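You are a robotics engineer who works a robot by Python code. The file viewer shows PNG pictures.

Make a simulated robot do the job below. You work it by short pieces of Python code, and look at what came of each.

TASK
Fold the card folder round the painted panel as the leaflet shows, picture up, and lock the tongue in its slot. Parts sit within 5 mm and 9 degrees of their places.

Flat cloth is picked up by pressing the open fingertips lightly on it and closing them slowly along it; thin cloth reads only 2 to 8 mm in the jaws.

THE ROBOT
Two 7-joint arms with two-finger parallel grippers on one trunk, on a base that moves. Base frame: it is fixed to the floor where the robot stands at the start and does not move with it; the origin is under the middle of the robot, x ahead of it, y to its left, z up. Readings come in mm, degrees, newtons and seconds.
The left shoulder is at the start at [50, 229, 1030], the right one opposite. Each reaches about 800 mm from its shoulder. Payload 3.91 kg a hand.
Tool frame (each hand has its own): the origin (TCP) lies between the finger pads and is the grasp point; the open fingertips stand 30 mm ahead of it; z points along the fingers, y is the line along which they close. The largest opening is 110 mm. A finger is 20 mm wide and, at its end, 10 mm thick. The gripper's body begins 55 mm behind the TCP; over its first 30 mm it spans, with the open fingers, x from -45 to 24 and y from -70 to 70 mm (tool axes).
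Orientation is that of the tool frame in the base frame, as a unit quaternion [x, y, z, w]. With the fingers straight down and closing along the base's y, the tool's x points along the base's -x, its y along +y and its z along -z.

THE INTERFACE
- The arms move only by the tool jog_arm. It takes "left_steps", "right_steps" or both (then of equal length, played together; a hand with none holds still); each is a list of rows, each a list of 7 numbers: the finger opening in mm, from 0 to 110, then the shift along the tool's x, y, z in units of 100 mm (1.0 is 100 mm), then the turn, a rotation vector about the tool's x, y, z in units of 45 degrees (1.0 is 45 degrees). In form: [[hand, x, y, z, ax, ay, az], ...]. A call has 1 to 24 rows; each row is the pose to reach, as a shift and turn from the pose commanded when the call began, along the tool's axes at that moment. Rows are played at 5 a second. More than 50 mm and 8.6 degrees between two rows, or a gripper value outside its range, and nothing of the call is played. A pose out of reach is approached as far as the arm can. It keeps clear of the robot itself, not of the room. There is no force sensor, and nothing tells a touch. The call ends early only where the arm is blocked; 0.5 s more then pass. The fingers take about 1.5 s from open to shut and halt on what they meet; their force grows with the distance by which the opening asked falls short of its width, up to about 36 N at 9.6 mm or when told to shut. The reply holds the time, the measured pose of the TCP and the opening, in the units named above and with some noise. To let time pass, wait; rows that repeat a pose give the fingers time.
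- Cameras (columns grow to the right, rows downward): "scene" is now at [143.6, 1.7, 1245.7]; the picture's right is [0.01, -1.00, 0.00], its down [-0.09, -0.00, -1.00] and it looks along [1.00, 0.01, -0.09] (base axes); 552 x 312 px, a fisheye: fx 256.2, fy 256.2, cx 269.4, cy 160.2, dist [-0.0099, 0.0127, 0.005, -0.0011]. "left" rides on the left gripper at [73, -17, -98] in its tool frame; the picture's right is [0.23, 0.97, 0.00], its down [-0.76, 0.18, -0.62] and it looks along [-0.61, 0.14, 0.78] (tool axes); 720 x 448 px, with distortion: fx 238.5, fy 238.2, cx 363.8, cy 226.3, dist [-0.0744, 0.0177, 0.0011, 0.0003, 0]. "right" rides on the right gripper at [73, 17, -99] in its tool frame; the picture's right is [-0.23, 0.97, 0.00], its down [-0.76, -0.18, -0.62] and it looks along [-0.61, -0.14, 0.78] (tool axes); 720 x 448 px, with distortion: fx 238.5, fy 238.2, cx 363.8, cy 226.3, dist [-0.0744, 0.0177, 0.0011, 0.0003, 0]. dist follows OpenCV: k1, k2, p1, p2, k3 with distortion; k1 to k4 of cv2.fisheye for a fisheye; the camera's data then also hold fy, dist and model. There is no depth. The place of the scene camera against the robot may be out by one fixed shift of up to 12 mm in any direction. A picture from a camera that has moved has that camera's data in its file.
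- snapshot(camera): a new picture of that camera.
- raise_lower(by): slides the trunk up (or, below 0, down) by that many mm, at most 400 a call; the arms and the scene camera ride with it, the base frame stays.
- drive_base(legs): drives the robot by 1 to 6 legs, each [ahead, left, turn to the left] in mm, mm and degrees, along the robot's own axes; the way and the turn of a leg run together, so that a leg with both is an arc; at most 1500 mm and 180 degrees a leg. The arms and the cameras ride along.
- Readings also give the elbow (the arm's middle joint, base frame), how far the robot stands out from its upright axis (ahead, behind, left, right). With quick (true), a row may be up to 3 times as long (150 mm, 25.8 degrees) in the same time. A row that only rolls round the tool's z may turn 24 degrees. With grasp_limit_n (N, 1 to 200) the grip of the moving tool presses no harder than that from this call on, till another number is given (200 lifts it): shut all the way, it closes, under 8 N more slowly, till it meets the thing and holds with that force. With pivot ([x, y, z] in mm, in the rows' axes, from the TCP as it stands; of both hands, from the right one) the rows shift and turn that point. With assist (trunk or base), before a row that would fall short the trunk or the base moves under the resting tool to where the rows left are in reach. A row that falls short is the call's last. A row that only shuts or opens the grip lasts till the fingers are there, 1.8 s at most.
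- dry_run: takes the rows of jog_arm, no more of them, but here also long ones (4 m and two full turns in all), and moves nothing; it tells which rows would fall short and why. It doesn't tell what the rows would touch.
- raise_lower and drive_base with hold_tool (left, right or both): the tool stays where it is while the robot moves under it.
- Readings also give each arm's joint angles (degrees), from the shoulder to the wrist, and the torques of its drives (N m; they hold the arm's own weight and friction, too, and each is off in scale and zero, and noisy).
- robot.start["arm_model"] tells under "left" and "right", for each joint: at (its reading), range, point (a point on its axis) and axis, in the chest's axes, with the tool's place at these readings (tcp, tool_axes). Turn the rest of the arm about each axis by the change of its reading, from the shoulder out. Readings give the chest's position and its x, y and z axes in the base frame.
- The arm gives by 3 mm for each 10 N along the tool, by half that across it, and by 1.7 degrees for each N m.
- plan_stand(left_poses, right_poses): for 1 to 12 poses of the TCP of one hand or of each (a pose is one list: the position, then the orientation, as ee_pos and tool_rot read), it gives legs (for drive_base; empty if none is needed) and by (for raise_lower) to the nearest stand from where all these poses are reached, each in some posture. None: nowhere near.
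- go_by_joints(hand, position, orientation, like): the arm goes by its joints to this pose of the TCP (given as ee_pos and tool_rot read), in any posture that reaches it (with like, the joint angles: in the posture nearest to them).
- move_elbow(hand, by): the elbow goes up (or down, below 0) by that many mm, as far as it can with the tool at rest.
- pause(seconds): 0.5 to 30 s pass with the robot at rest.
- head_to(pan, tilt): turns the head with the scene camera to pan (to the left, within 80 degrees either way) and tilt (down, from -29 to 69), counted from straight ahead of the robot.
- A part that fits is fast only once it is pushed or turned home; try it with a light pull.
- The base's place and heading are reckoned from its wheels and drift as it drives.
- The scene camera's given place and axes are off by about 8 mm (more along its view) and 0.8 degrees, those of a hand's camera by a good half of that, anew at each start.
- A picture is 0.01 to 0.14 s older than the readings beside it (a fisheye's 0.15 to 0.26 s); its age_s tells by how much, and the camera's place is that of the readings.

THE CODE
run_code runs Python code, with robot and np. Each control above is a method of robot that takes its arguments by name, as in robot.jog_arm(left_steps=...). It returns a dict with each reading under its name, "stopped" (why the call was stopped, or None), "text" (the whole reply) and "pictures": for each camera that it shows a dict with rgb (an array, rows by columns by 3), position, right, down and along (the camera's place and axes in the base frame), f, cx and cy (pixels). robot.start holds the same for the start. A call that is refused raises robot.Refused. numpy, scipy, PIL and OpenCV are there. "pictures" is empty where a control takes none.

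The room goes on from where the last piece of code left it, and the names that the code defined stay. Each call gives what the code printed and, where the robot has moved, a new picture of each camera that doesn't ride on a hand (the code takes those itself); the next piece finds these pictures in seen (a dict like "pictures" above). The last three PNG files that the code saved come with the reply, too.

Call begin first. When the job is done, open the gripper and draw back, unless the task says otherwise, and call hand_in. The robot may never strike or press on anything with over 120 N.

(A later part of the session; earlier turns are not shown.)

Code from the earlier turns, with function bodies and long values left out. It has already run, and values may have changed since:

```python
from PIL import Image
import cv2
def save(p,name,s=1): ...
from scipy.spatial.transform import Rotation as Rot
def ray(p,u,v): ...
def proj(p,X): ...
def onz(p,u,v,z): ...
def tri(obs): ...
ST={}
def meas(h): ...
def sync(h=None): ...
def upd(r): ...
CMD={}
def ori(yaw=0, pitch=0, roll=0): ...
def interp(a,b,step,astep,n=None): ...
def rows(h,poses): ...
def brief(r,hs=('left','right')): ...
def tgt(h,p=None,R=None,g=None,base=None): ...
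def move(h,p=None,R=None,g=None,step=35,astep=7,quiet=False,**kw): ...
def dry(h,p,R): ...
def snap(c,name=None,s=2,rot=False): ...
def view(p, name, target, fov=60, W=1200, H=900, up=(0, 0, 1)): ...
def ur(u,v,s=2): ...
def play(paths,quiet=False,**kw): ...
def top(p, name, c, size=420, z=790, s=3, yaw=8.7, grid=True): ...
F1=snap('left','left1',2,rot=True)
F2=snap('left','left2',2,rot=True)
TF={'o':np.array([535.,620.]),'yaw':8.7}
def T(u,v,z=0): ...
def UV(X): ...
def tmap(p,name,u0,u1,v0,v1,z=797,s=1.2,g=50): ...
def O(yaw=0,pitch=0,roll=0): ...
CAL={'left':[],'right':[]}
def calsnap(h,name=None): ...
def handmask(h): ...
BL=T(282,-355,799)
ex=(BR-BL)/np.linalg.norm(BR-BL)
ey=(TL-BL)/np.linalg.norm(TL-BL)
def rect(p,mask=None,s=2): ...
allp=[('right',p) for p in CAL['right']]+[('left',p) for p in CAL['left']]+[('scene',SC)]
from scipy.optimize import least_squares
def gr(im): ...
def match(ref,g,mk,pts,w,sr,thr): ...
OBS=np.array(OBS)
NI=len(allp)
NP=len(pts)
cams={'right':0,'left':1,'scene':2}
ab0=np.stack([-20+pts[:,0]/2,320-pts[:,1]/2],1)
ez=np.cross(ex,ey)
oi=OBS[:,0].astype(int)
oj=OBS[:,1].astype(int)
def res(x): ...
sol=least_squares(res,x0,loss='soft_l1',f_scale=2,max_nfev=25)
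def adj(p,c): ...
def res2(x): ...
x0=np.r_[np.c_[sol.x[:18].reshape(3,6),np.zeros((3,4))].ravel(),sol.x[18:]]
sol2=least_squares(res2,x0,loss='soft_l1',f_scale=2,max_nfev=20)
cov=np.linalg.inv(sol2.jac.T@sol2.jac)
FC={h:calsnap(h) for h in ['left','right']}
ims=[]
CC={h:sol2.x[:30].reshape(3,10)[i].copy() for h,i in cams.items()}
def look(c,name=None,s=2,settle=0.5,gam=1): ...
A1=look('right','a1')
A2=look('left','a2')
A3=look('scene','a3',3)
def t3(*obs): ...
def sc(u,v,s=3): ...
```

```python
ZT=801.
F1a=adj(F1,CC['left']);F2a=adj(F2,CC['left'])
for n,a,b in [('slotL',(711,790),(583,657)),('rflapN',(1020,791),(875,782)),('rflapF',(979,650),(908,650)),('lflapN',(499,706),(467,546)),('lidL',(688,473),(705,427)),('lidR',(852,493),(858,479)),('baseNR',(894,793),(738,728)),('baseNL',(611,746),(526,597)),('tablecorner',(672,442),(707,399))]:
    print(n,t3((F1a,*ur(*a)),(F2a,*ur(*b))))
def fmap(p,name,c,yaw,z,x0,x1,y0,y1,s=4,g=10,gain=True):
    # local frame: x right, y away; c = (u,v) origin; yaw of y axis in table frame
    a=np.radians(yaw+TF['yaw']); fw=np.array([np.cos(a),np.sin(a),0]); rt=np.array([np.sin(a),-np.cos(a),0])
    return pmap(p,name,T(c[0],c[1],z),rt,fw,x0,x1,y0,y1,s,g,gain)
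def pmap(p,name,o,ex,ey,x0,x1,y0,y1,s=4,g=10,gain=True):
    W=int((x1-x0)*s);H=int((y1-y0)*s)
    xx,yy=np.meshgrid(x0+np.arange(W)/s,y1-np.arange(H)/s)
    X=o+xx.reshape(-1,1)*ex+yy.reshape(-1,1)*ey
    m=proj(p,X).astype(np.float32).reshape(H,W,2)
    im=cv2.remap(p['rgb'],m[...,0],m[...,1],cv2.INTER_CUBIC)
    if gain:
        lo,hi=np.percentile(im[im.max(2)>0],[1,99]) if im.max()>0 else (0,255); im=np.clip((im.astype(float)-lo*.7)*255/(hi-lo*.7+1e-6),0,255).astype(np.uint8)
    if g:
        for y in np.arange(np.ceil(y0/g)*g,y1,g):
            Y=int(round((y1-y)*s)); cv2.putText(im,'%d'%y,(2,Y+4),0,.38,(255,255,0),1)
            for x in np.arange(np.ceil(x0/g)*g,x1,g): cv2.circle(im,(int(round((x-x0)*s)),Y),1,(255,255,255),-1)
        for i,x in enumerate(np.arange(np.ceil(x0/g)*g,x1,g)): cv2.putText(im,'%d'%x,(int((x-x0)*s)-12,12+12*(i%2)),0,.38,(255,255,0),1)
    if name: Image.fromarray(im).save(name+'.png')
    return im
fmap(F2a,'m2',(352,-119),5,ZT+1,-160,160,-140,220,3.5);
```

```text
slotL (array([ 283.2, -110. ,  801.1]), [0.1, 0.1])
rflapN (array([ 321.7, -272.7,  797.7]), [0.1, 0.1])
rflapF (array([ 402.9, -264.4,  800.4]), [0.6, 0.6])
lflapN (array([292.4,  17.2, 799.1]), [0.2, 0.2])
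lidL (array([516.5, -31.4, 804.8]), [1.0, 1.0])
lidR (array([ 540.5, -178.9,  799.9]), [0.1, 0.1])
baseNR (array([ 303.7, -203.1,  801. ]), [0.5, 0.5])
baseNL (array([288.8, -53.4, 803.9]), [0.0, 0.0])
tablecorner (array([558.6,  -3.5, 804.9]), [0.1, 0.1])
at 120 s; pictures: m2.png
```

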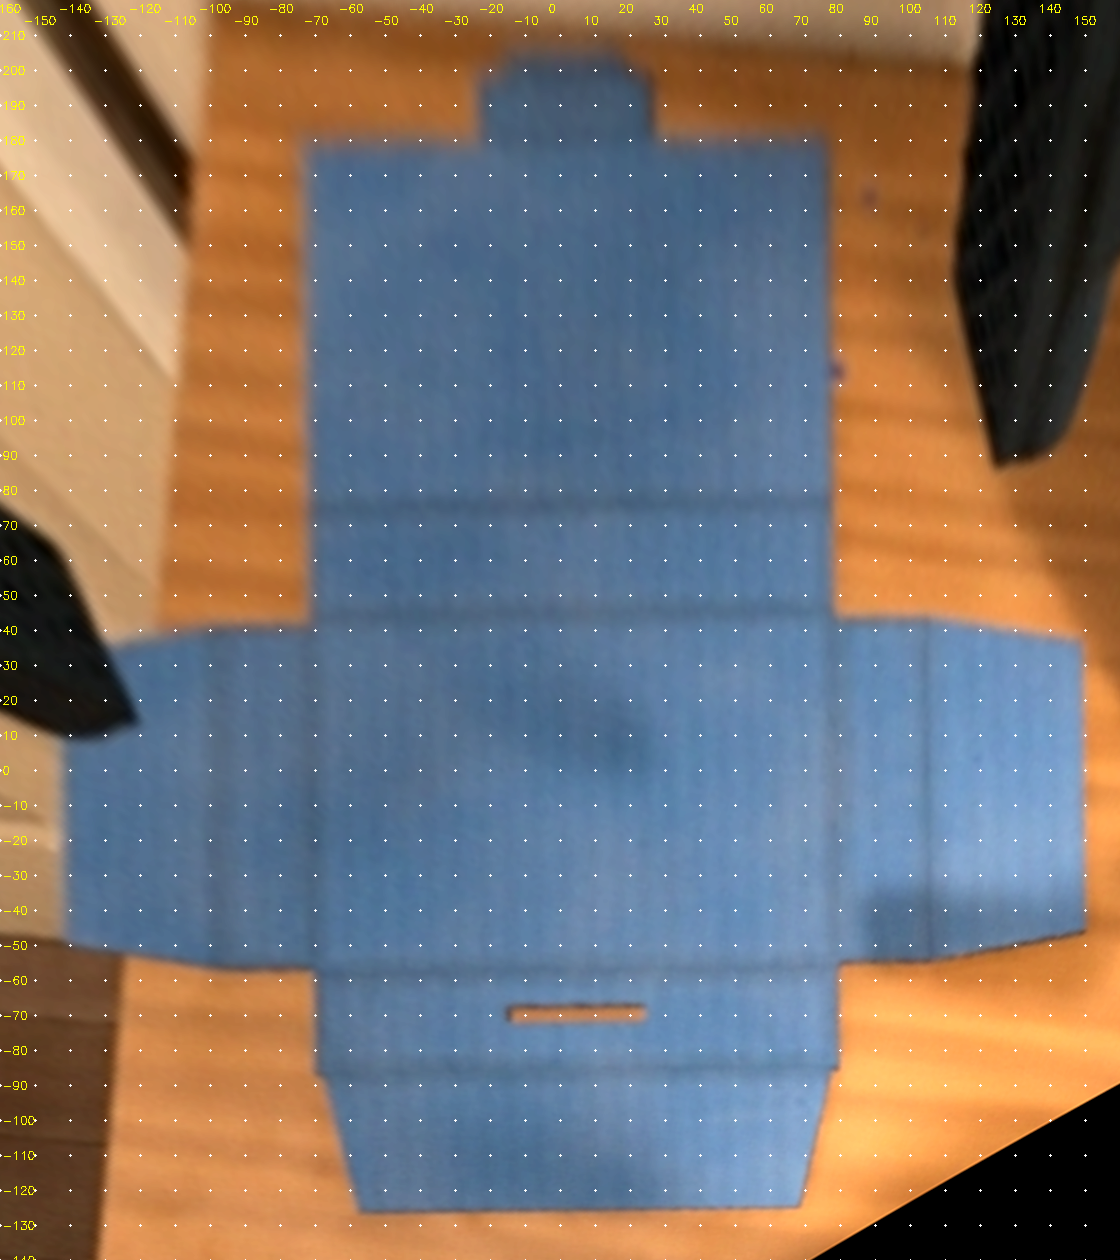

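```python
AM=robot.start['arm_model']
def fk(h,q,full=False):
    m=AM[h]; R=np.eye(3); t=np.zeros(3); pts=[];axs=[]
    for i in range(7):
        a=np.array(m['axis'][i]);a=a/np.linalg.norm(a);p=np.array(m['point'][i])
        pts.append(R@p+t);axs.append(R@a)
        Ri=Rot.from_rotvec(a*np.radians(q[i]-m['at'][i])).as_matrix()
        t=R@(p-Ri@p)+t; R=R@Ri
    P_=R@np.array(m['tcp'])+t; Rt=R@np.array(m['tool_axes']).T
    return (P_,Rt,np.array(pts),np.array(axs)) if full else (P_,Rt)
def chest():
    r=ST['r']; return np.array(r['chest position']),np.array(r['chest axes']).T
def stand(u,v,z,yaw=0): return T(u,v,z),Rot.from_euler('z',yaw+TF['yaw'],degrees=True).as_matrix()
def ik1(h,P_,Rm,q,it=80):
    rg=np.array(AM[h]['range']);q=np.array(q,float);mid=rg.mean(1);hw=(rg[:,1]-rg[:,0])/2
    for k in range(it):
        p,R,pts,axs=fk(h,q,True)
        e=np.r_[(P_-p)/300,Rot.from_matrix(Rm@R.T).as_rotvec()]
        J=np.vstack([np.cross(axs,p-pts).T/300,axs.T])
        Ji=J.T@np.linalg.inv(J@J.T+1e-3*np.eye(6))
        g=-((q-mid)/hw)**7*0.15*(k<it-10)
        dq=Ji@e+(np.eye(7)-Ji@J)@g
        dq*=min(1,0.4/(np.abs(dq).max()+1e-9))
        q=np.clip(q+np.degrees(dq),rg[:,0],rg[:,1])
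    return q,np.linalg.norm(e),np.min(np.minimum(q-rg[:,0],rg[:,1]-q)),pts
def ik(h,p,R,ch=None,n=4,q0=None,show=True):
    cp,cR=ch or chest(); P_=cR.T@(np.array(p)-cp);Rm=cR.T@R.as_matrix()
    seeds=[q0 if q0 is not None else ST['r'][h+'_joint angles']]+[[110,40,-90,80,a,b,c] for a,b,c in [(-80,80,-100),(-80,80,100),(0,30,0),(80,-60,0),(-80,-40,0),(60,60,0)]][:n]
    out=[]
    for s in seeds:
        q,e,m,pts=ik1(h,P_,Rm,s,45)
        if e<0.01 and not any(np.abs(q-o[1]).max()<25 for o in out): out.append((round(m),np.round(q),np.round(UV(cR@pts[3]+cp))))
    if show:
        if not out: print('   none')
        for o in out: print('   margin',o[0],o[1].astype(int),'elbow',o[2])
    return out
for h in ['left','right']:
    cp,cR=chest();p,R=fk(h,ST['r'][h+'_joint angles']);print(cR@p+cp-meas(h)[0],np.degrees((Rot.from_matrix(cR@R)*meas(h)[1].inv()).magnitude()))
print(UV(chest()[0]))
for roll in (0,180):
    print('grip',roll); ik('left',T(168,-492,876),O(-90,45,roll),stand(-330,-500,1050))
    R=O(-45,90,roll+90); print('lay',R.apply([0,1,0])); ik('left',T(-42,-255,812),R,stand(-400,-500,1050))
```

```text
[ 0.9 -0.2  1.3] 0.19311932218912106
[ 0.9 -1.2  0.9] 0.09450086485026635
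[-269.9 -499.  1109.5]
grip 0
   margin 37 [ 87  33 -93  90 -63  50 135] elbow [ -11. -117. 1034.]
   margin 19 [ 111   26 -128   91  -21   34  109] elbow [  -8. -151. 1140.]
   margin 53 [ 78  33 -80  91 108 -57 -41] elbow [ -15. -119.  996.]
lay [ 0. -0.  1.]
   margin 22 [  54   86 -109  122 -119  -42   83] elbow [-322.   37. 1022.]
   margin 22 [-39  69  -4 122  27  27 -70] elbow [-403.   19.  952.]
grip 180
   margin 50 [ 90  33 -97  90 -59  47 -47] elbow [ -10. -118. 1047.]
   margin 34 [ 81  33 -84  90 111 -55 138] elbow [ -13. -118. 1008.]
lay [-0.  0. -1.]
   margin 22 [  53   86 -107  122 -119  -42  -97] elbow [-323.   37. 1022.]
   margin 22 [ 44  87 -98 122  60  42  83] elbow [-325.   37. 1020.]
at 120 s; pictures: none, as the robot has not moved
```

```python
r=upd(robot.drive_base(legs=[[-100,0,0]])); r=upd(robot.raise_lower(by=-50)); sync(); print(UV(chest()[0]),r['robot x, y, heading'])
move('left',T(30,-380,980),O(0,0),quiet=True); E1=look('left')
move('left',T(130,-400,990),O(50,-10),quiet=True)
move('left',T(168,-420,960),O(90,-45)); E2=look('left','e2')
E3=look('scene','e3',3)
tmap(E1,'e1',-80,280,-700,-100,z=ZT,s=2,g=20);
```

```text
[-369.8 -497.9 1060. ] [244.6, 71.8, 8.8]
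left pos [764.9 231.9 960.5] err [0.3 1.7 0.5] rot err [ 0.1 -0.1  0.2] w 110.2 q [100.1, 38.0, -98.9, 81.5, -45.3, 59.9, -57.3]
at 129 s; pictures: scene, e2.png, e3.png, e1.png
```

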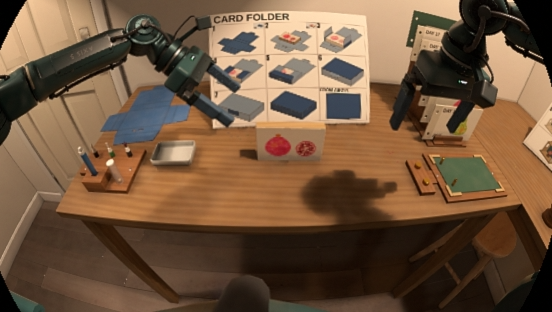

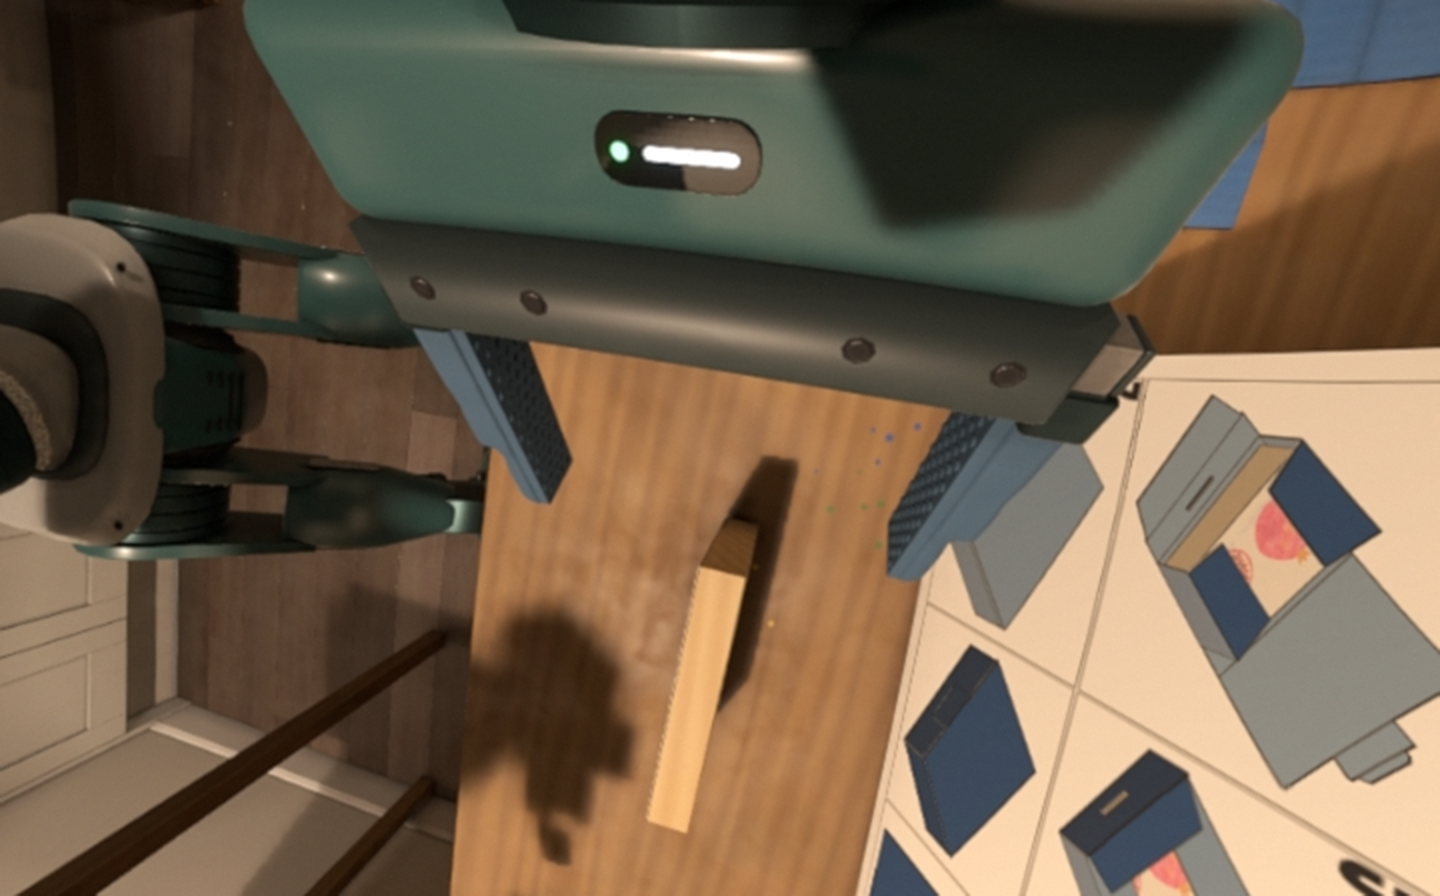

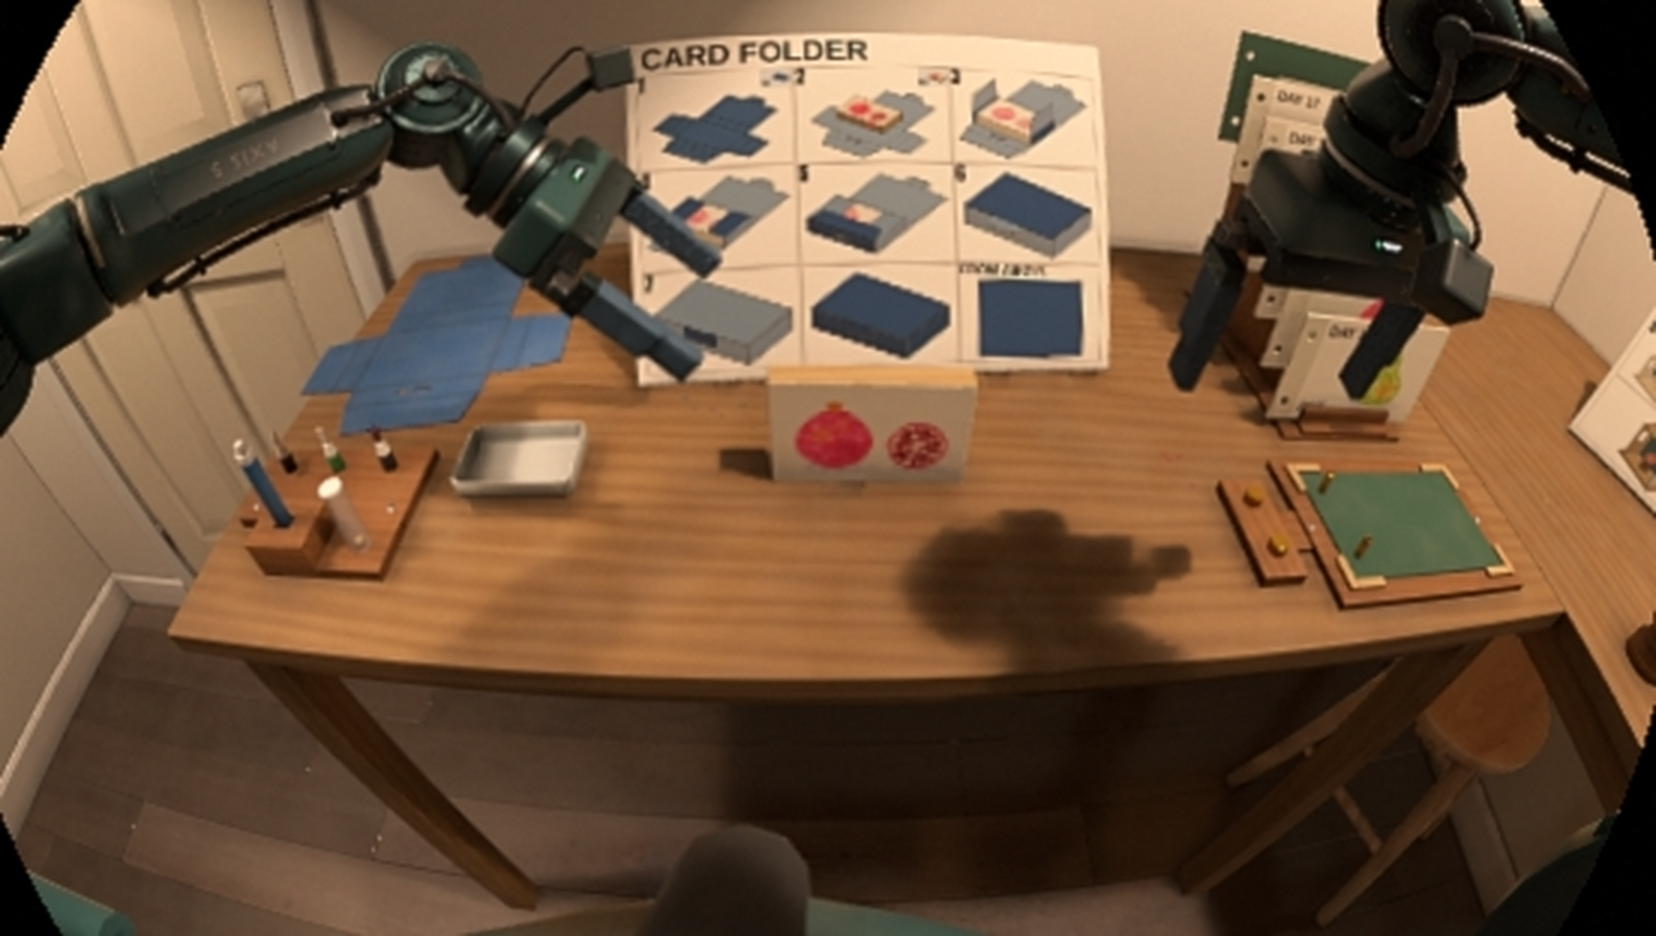

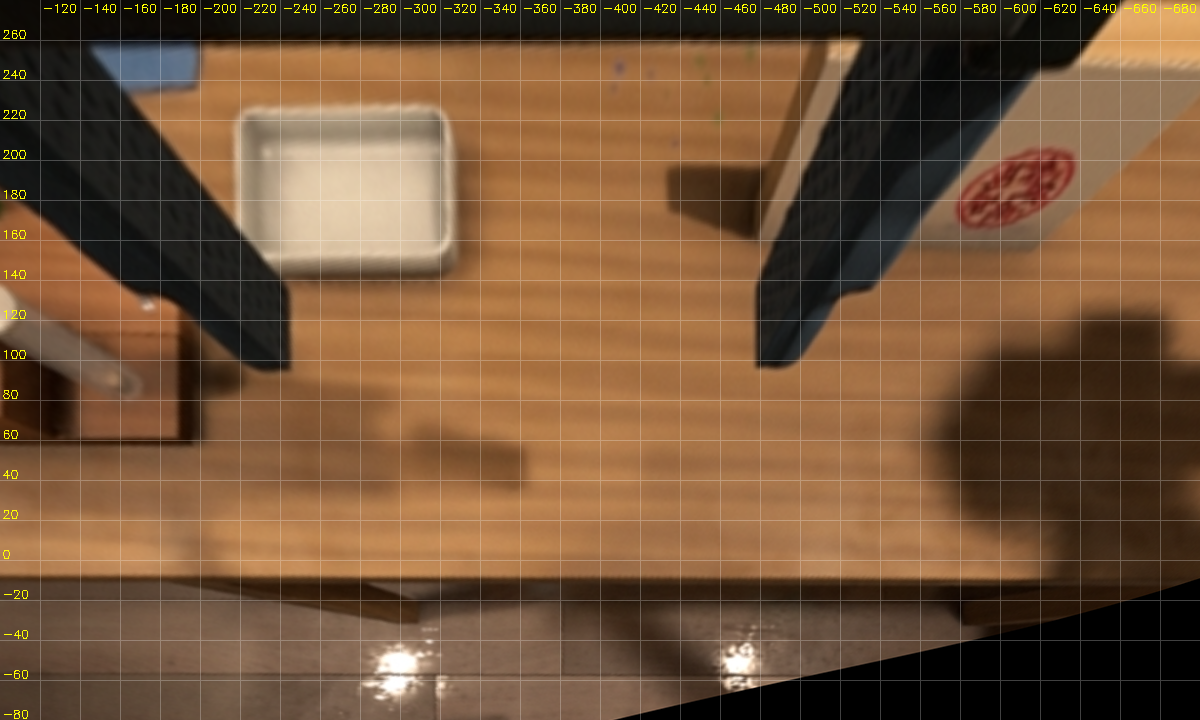

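```python
c4=np.array([UV(onz(E2,*ur(*q),889.5)) for q in [(698,567),(747,576),(687,833),(647,821)]]);print(c4)
print([UV(onz(E2,*ur(*q),ZT)) for q in [(484,500),(453,880)]])
mL=(c4[0]+c4[1])/2;mR=(c4[2]+c4[3])/2;dp=(mR-mL)/np.linalg.norm(mR-mL);yawp=np.degrees(np.arctan2(dp[1],dp[0]));print(mL,yawp)
Rg=O(yawp+180,-55)
pg=T(*(mL+dp*12+[0,0,-18]))
zt=Rg.apply([0,0,1])
move('left',pg-zt*70,Rg,g=60,quiet=True)
move('left',pg,step=15)
G1=look('left','g1')
```

```text
[[ 157.8 -477.2  889.5]
 [ 179.9 -476.4  889.5]
 [ 175.3 -615.3  889.5]
 [ 154.5 -615.2  889.5]]
[array([  -8.9, -500.2,  801. ]), array([  -8.3, -825.8,  801. ])]
[ 168.9 -476.8  889.5] -91.65034489664393
left pos [775.7 160.7 871. ] err [ 0.2 -1.6 -0.5] rot err [-0.2 -0.   0.3] w 59.6 q [86.2, 30.6, -97.5, 77.4, -40.0, 47.2, -69.1]
at 132 s; pictures: scene, g1.png
```

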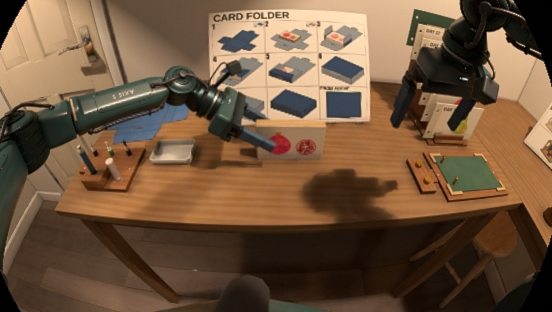

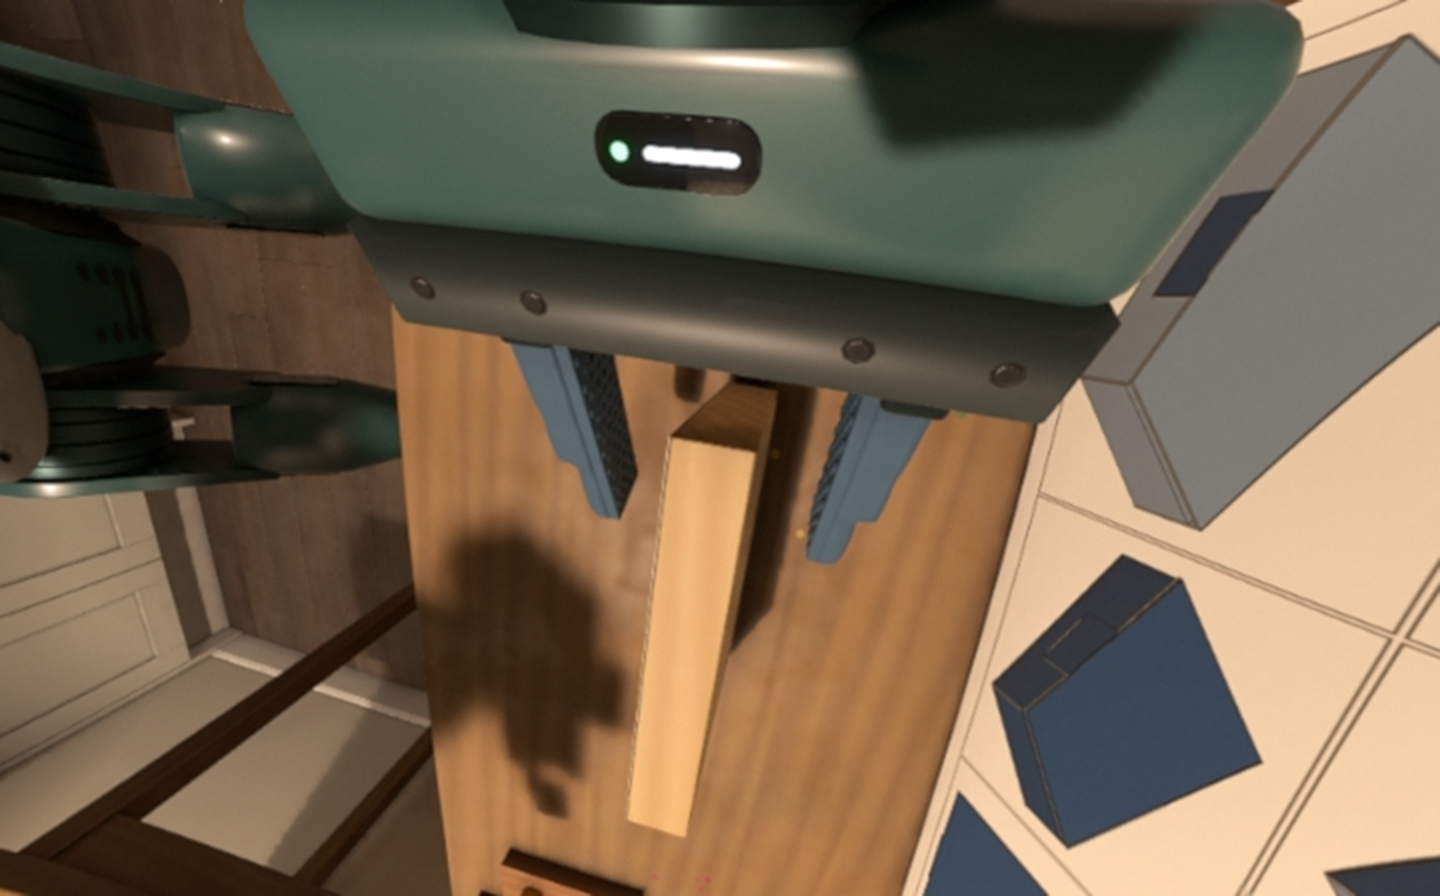

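```python
def grip(h,g,n=1,**kw):
    c=CMD[h]; r=play({h:[[c[0],c[1],g]]*n},quiet=True,**kw); print(h,'width',r[h+'_gripper_width']); return r
grip('left',30); grip('left',0,2,grasp_limit_n=30)
move('left',CMD['left'][0]+[0,0,90],step=20)
Rl=O(-35,90,90)
# check panel attitude implied by Rl
Rrel=Rl*Rg.inv(); print('normal',Rrel.apply(T(-1,0,0)-T(0,0,0)),'long axis',Rrel.apply(T(*dp)-T(0,0,0)))
dry('left',T(-45,-250,900),Rl)
```

```text
left width 29.9
left width 21.7
left pos [775.9 164.1 962. ] err [0.4 1.8 0.5] rot err [-0.2  0.   0.4] w 21.7 q [95.2, 31.6, -95.1, 79.1, -39.6, 52.8, -60.6]
normal [0. 0. 1.] long axis [1.  0.2 0. ]
every row is in reach
at 135 s; pictures: scene
```

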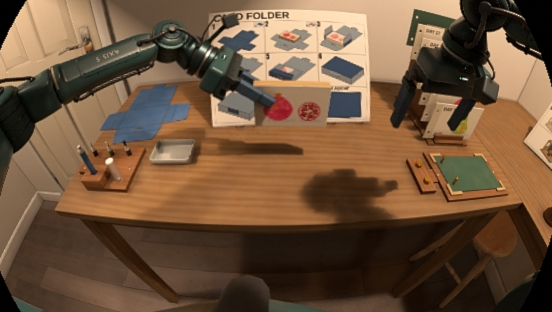

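```python
move('left',T(-45,-255,930),Rl,step=25,astep=6)
move('left',T(-45,-255,852),step=20)
G2=look('left','g2'); G3=look('scene','g3',3)
```

```text
clock: 139.7
left_ee_pos: [547.7, 348.1, 929.6]
left_tool_rot: [0.63, 0.305, 0.386, 0.602]
left_gripper_width: 21.7
left_joint angles: [20.5, 103.8, -64.2, 144.1, 82.1, 38.4, -114.8]
left_joint torques: [4.0, 6.68, 4.06, 0.95, -0.19, 0.74, -0.2]
left_elbow: [206.2, 607.7, 1106.0]
left hand out of reach, approached as far as the arm can: row 20 (row 20: joint 4 at its end (1 is at the shoulder); short by 8.0 mm and 3.0 degrees)
right_ee_pos: [702.5, -125.7, 1001.1]
right_tool_rot: [-0.074, 0.993, 0.01, 0.087]
right_gripper_width: 109.8
right_joint angles: [138.2, 57.2, -122.0, 113.8, -71.3, 83.2, -130.1]
right_joint torques: [8.3, -4.08, 6.49, -2.39, -0.11, -0.12, -0.06]
right_elbow: [493.9, -374.6, 1178.0]
left joints allow a turn about the tool's z of: [50.0, -280.0]
trunk travel left (down, up): [-273.0, 230.0]
robot x, y, heading: [244.7, 71.8, 8.8]
stands out: [456.0, 295.0, 601.0, 552.0]
chest position: [246.3, 71.0, 1049.6]
chest axes: [[0.9888, 0.1492, -0.0001], [-0.1492, 0.9888, 0.0], [0.0001, 0.0, 1.0]]
head pan, tilt: [0.1, 45.0]
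left pos [547.7 348.1 929.6] err [ 18.6 -13.   -0.4] rot err [ 5.4 -4.4 -5.1] w 21.7 q [20.5, 103.8, -64.2, 144.1, 82.1, 38.4, -114.8]
Traceback (most recent call last):
  File "code29", line 2, in <module>
    move('left',T(-45,-255,930),Rl,step=25,astep=6)
    ~~~~^^^^^^^^^^^^^^^^^^^^^^^^^^^^^^^^^^^^^^^^^^^
  File "code4", line 42, in move
    return play({h:interp(CMD[h],tgt(h,p,R,g),step,astep)},quiet=quiet,**kw)
  File "code11", line 12, in play
    raise RuntimeError('stopped/short: '+str(r['stopped'])+str(short))
RuntimeError: stopped/short: None['left hand out of reach, approached as far as the arm can']
at 140 s; pictures: scene
```

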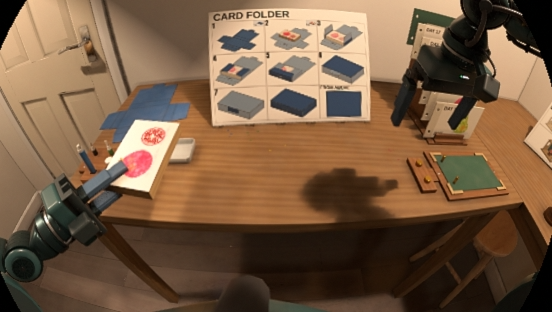

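```python
CMD['left'][2]=0
move('left',T(-45,-258,850),Rl,step=15,astep=3)
G2=look('left','g2'); G3=look('scene','g3',3)
```

```text
left pos [530.  359.6 851.1] err [0.5 1.4 1.1] rot err [0.1 0.3 0.1] w 21.7 q [13.1, 94.3, -72.9, 137.0, 80.3, 46.9, -119.0]
at 143 s; pictures: scene, g2.png, g3.png
```

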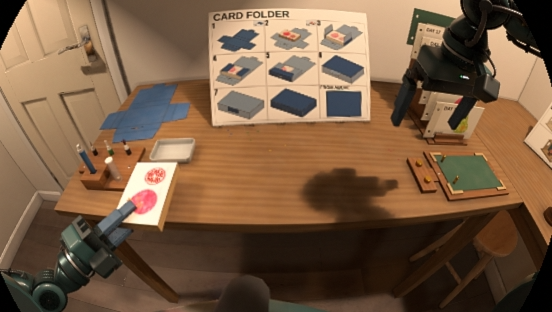

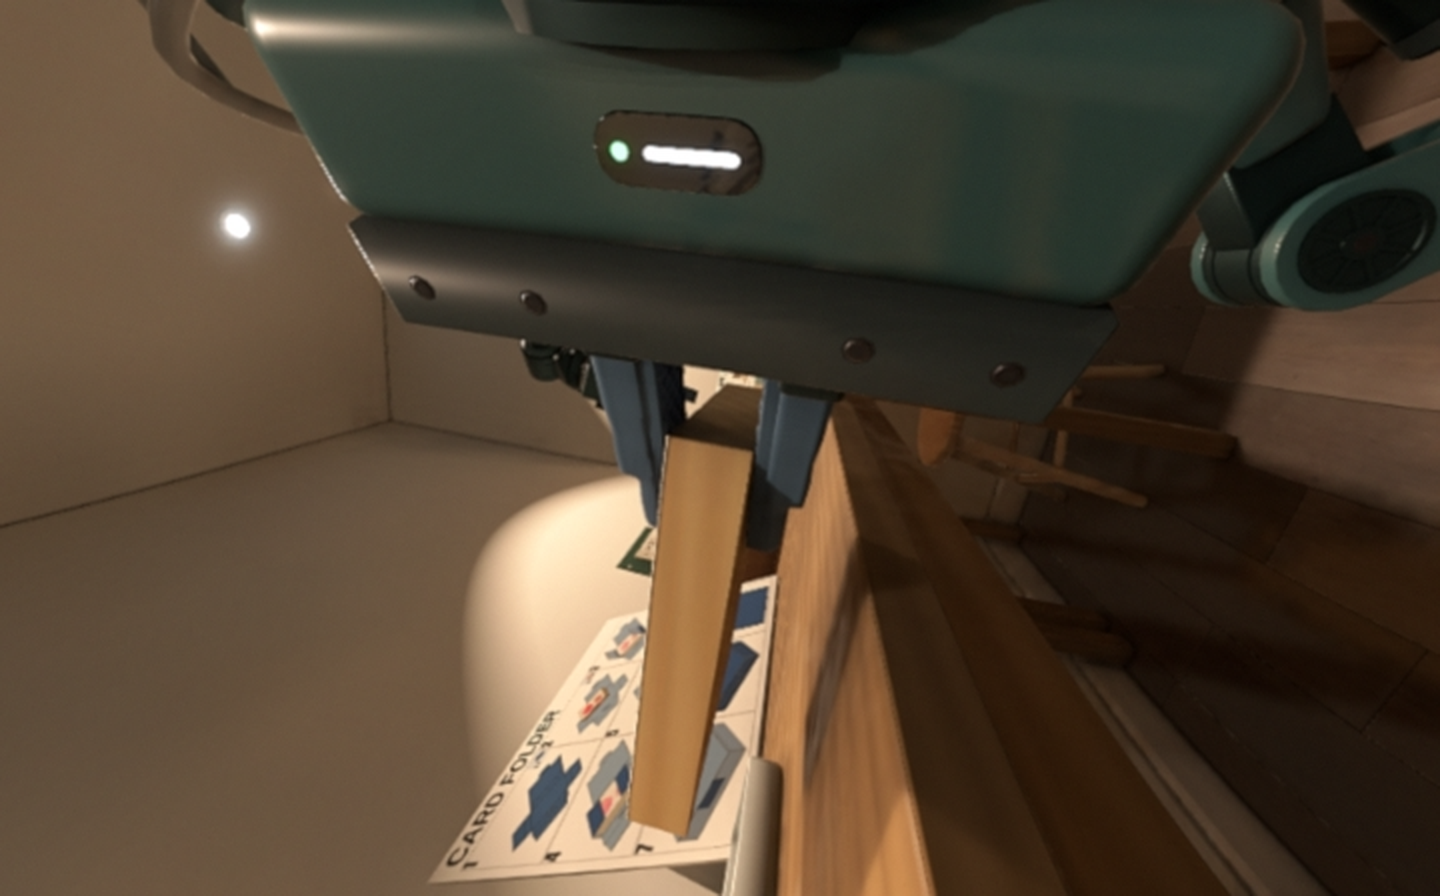

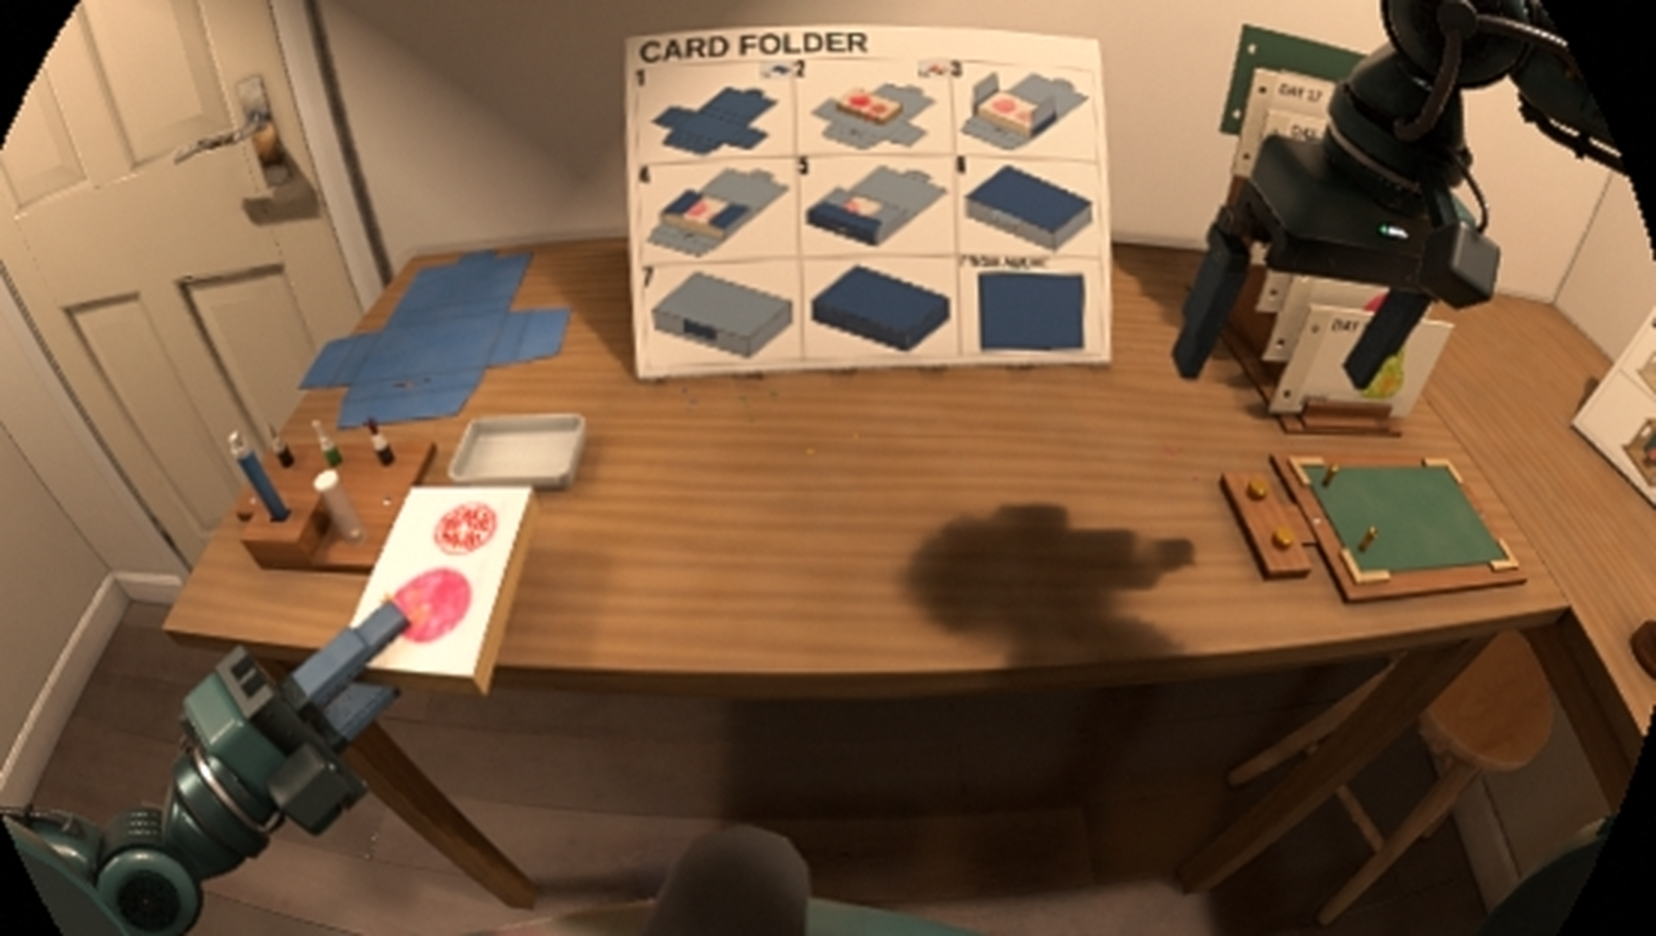

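```python
print([UV(onz(G2,*ur(*q),ZT)) for q in [(860,535),(900,715),(936,890)]])
move('left',T(-45,-258,822),step=12,quiet=True)
tq=[]
for z in (816,814,812.5,811.5):
    r=move('left',T(-45,-258,z),quiet=True); print(z,UV(meas('left')[0]),r['left_joint torques'])
G2=look('left','g2')
```

```text
[array([ -13.8, -295.4,  801. ]), array([ -13.3, -213. ,  801. ]), array([ -12.5, -181.5,  801. ])]
816 [ -44.5 -257.6  816.4] [3.31, 7.24, 3.31, 1.91, -0.4, 0.7, -0.14]
814 [ -43.9 -257.7  816.1] [3.09, 7.1, 3.12, 2.01, -0.34, 0.73, -0.21]
812.5 [ -44.3 -257.1  813.2] [3.39, 7.29, 3.08, 2.1, -0.37, 0.8, -0.16]
811.5 [ -45.7 -256.8  812.5] [3.22, 7.55, 3.13, 2.19, -0.35, 0.84, -0.15]
at 146 s; pictures: scene, g2.png
```

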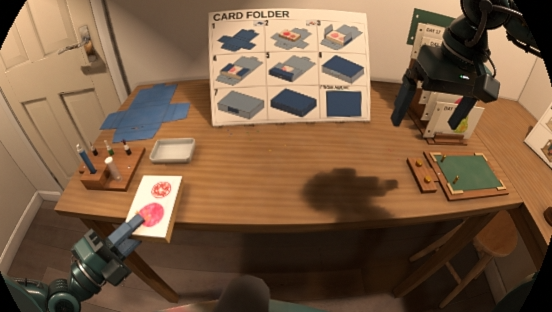

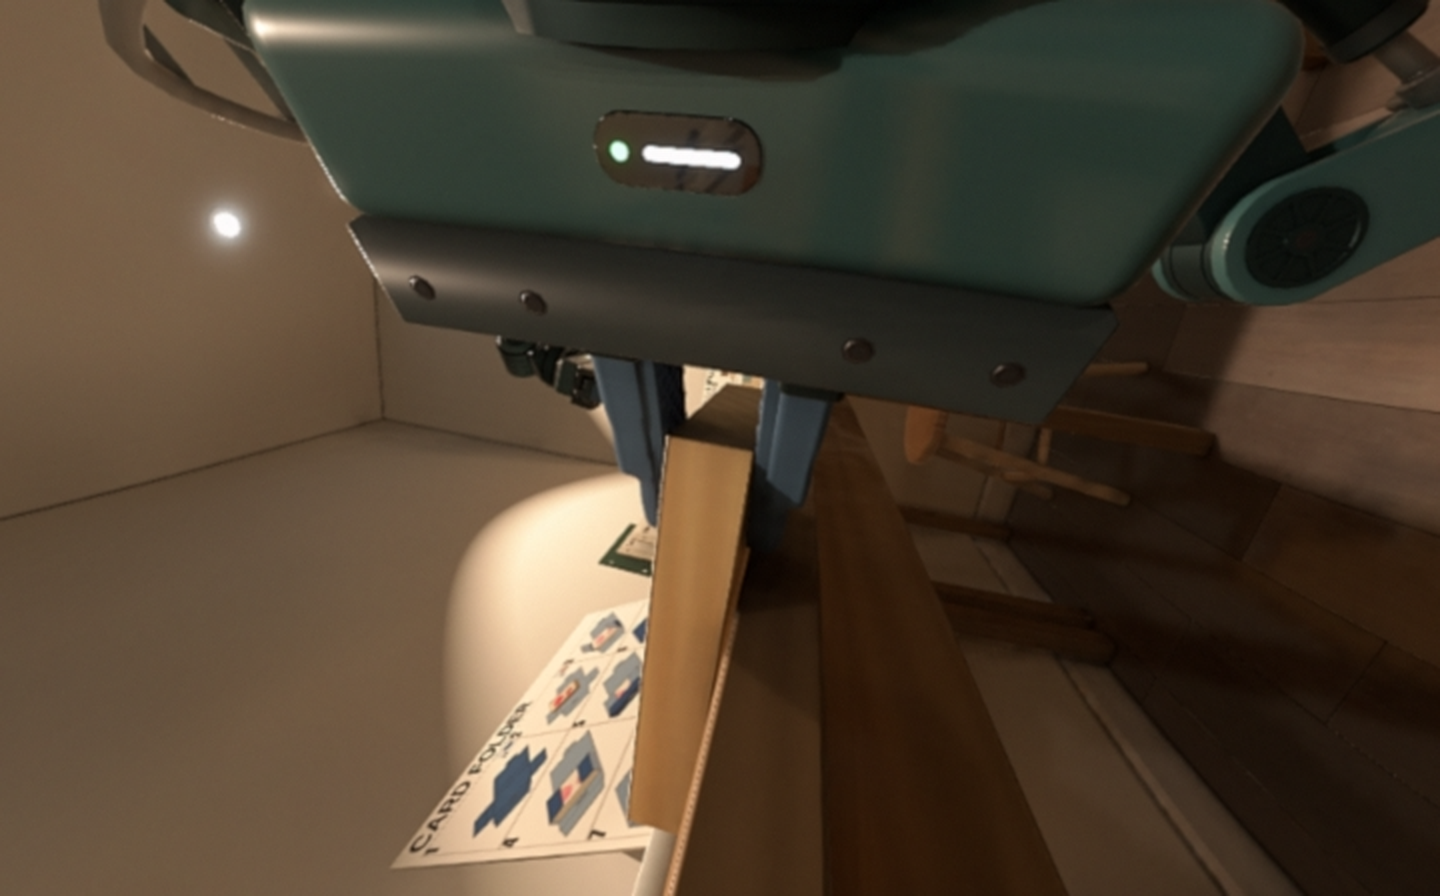

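```python
def avg(h,n=3):
    t=[];p=[]
    for i in range(n):
        r=upd(robot.pause(seconds=0.5)); t.append(r[h+'_joint torques']); p.append(UV(meas(h)[0]))
    return np.mean(p,0),np.round(np.mean(t,0),2).tolist()
for z in (810.5,809.5,808.5,807.5):
    r=move('left',T(-45,-258,z),quiet=True); a=avg('left',2); print(z,*a,np.degrees((meas('left')[1]*CMD['left'][1].inv()).as_rotvec()))
G4=look('left','g2')
```

```text
810.5 [ -44.5 -257.3  811.6] [3.71, 7.87, 3.16, 2.54, -0.34, 0.74, -0.16] [ 0.1 -0.1 -0. ]
809.5 [ -44.4 -257.2  811.4] [3.58, 7.47, 3.29, 2.43, -0.32, 0.69, -0.2] [ 0.  -0.2 -0. ]
808.5 [ -44.4 -257.3  811.1] [2.56, 7.12, 2.1, 1.34, -0.06, 0.14, -0.14] [ 0.  -0.5  0.1]
807.5 [ -44.8 -257.5  810. ] [2.15, 7.18, 1.85, 0.84, 0.16, -0.26, -0.1] [ 0.1 -0.7 -0. ]
at 152 s; pictures: scene, g2.png
```

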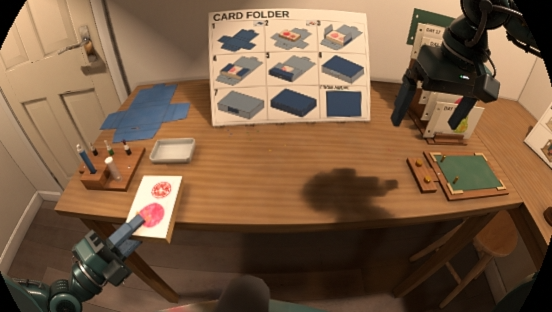

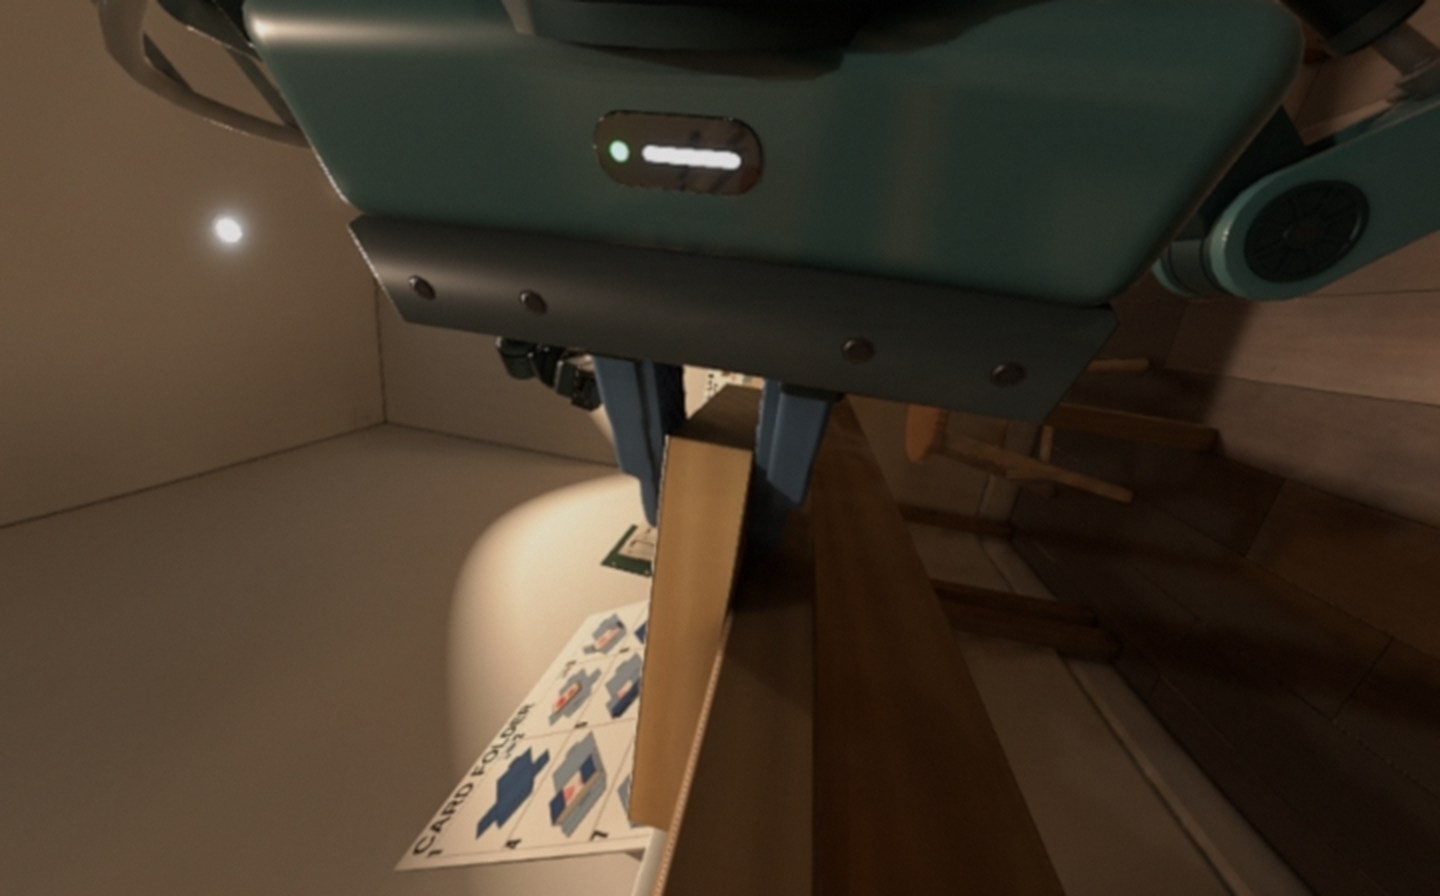

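```python
ZT=800.
move('left',T(-45,-258,809),quiet=True)
grip('left',50,2,grasp_limit_n=200)
zt=Rl.apply([0,0,1])
move('left',CMD['left'][0]-zt*25+(T(0,1,0)-T(0,0,0))*45,step=15)
move('left',T(-40,-150,900),O(-50,70,90),step=25)
G3=look('scene','g3',3)
```

```text
left width 50.4
left pos [500.8 414.3 809.9] err [0.5 0.6 0.9] rot err [ 0.1  0.  -0. ] w 50.4 q [7.9, 96.0, -76.8, 125.4, 66.6, 58.1, -105.8]
left pos [517.8 465.3 903.1] err [-0.3 -0.4  3.1] rot err [0.2 0.3 0. ] w 50.4 q [7.4, 124.9, -56.7, 125.4, 43.4, 46.7, -59.4]
at 157 s; pictures: scene, g3.png
```

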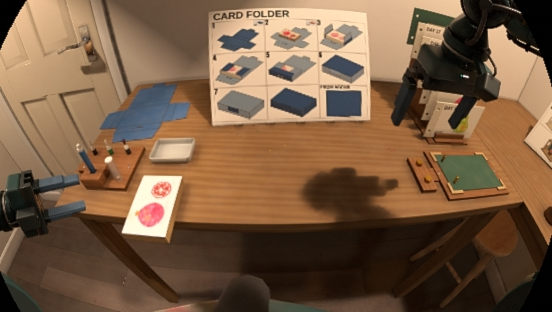

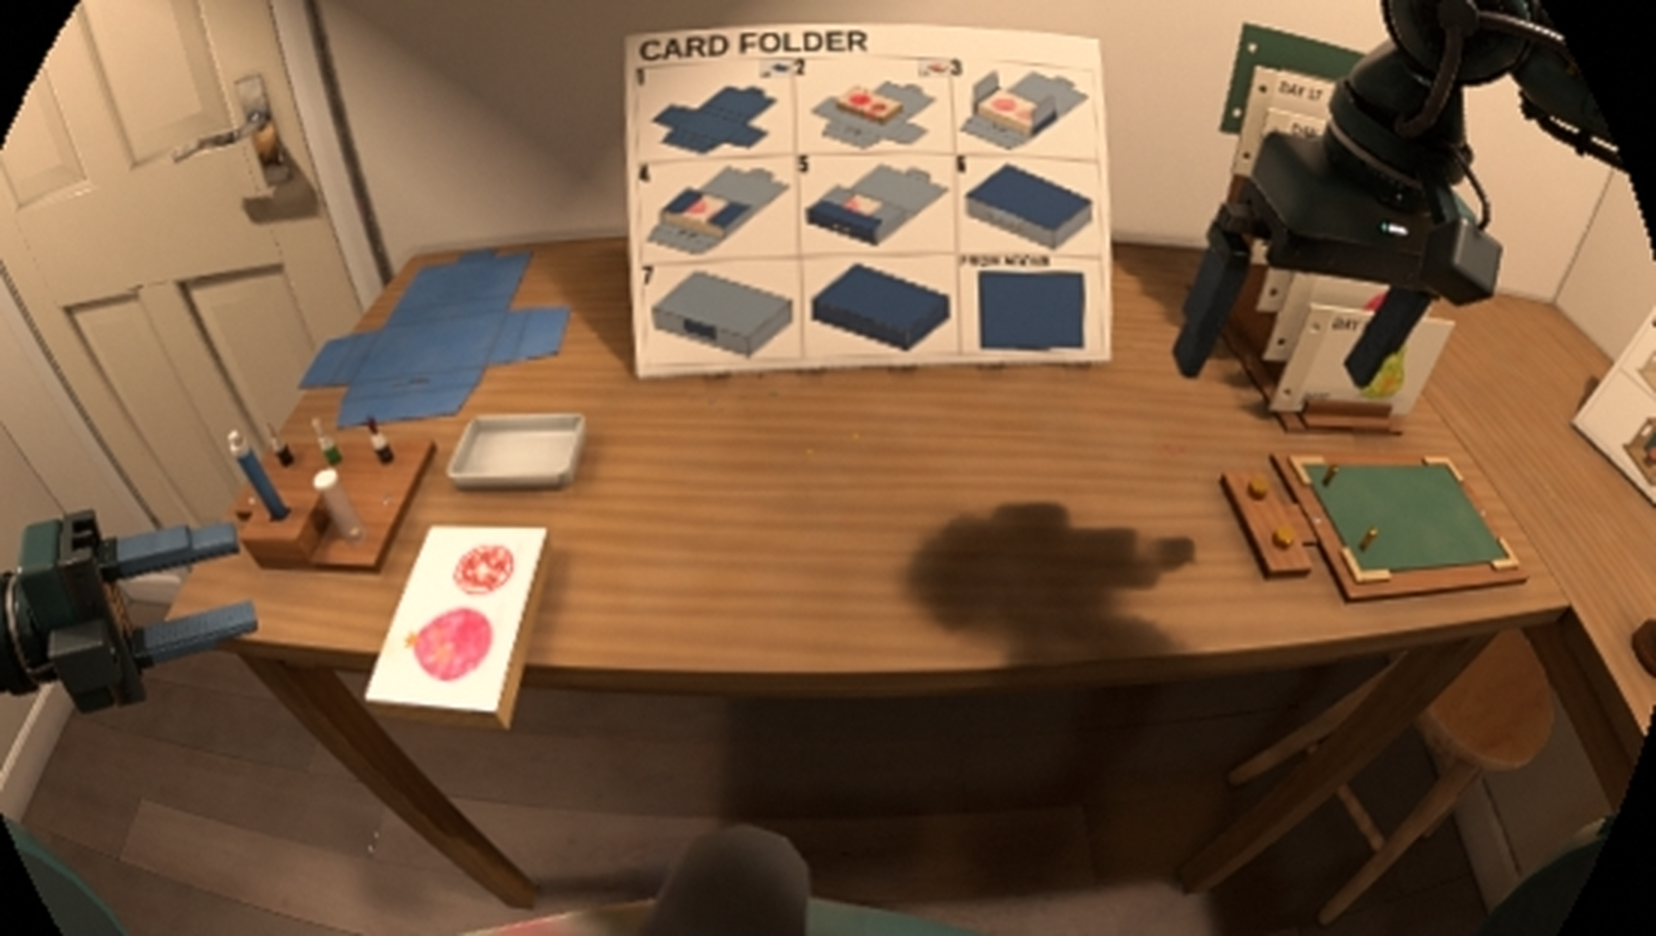

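```python
for hd in (-85,-65):
  for st_ in [(-280,-50,1000),(-260,0,1000),(-260,-100,1000)]:
    print(hd,st_); ik('left',T(335,35,801),O(hd,90,90),stand(*st_),n=3)
move('right',T(30,-760,1060),O(0,0),quiet=True)
move('left',T(-20,-150,930),O(-60,75,90),step=25)
r=upd(robot.drive_base(legs=[[0,450,0],[90,0,0]])); sync(); print(UV(chest()[0]),r['robot x, y, heading'],r['stopped'])
G3=look('scene','g3',3)
```

```text
-85 (-280, -50, 1000)
   margin 39 [ 64  24 -72  41 -16  70 -14] elbow [ 35. 286. 878.]
-85 (-260, 0, 1000)
   margin 48 [ 63  25 -75  53 -14  59 -14] elbow [ 50. 340. 872.]
-85 (-260, -100, 1000)
   margin 44 [ 63  33 -75  48 -11  71 -16] elbow [ 35. 280. 883.]
-65 (-280, -50, 1000)
   margin 56 [ 50  33 -58  69 -27  37  -8] elbow [-16. 333. 836.]
   margin 60 [ 62  37 -80  69   3  35 -26] elbow [  2. 348. 882.]
-65 (-260, 0, 1000)
   margin 55 [ 52  32 -65  76 -21  27 -12] elbow [ 10. 378. 839.]
   margin 48 [ 41  25 -43  76 -53  35   8] elbow [-12. 347. 792.]
-65 (-260, -100, 1000)
   margin 63 [ 46  40 -53  74 -27  41  -7] elbow [-24. 315. 835.]
   margin 66 [ 61  45 -81  74   5  38 -27] elbow [ -3. 333. 890.]
left pos [539.3 469.1 931.6] err [1.4 0.4 1.6] rot err [-0.1  0.1 -0.1] w 50.4 q [3.0, 122.7, -46.9, 116.8, 35.2, 57.7, -49.4]
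[-295.5  -52.4 1049.3] [249.4, 523.8, 8.5] stopped in leg 2: the robot was blocked; the commanded pose is now the measured one
at 167 s; pictures: scene, g3.png
```

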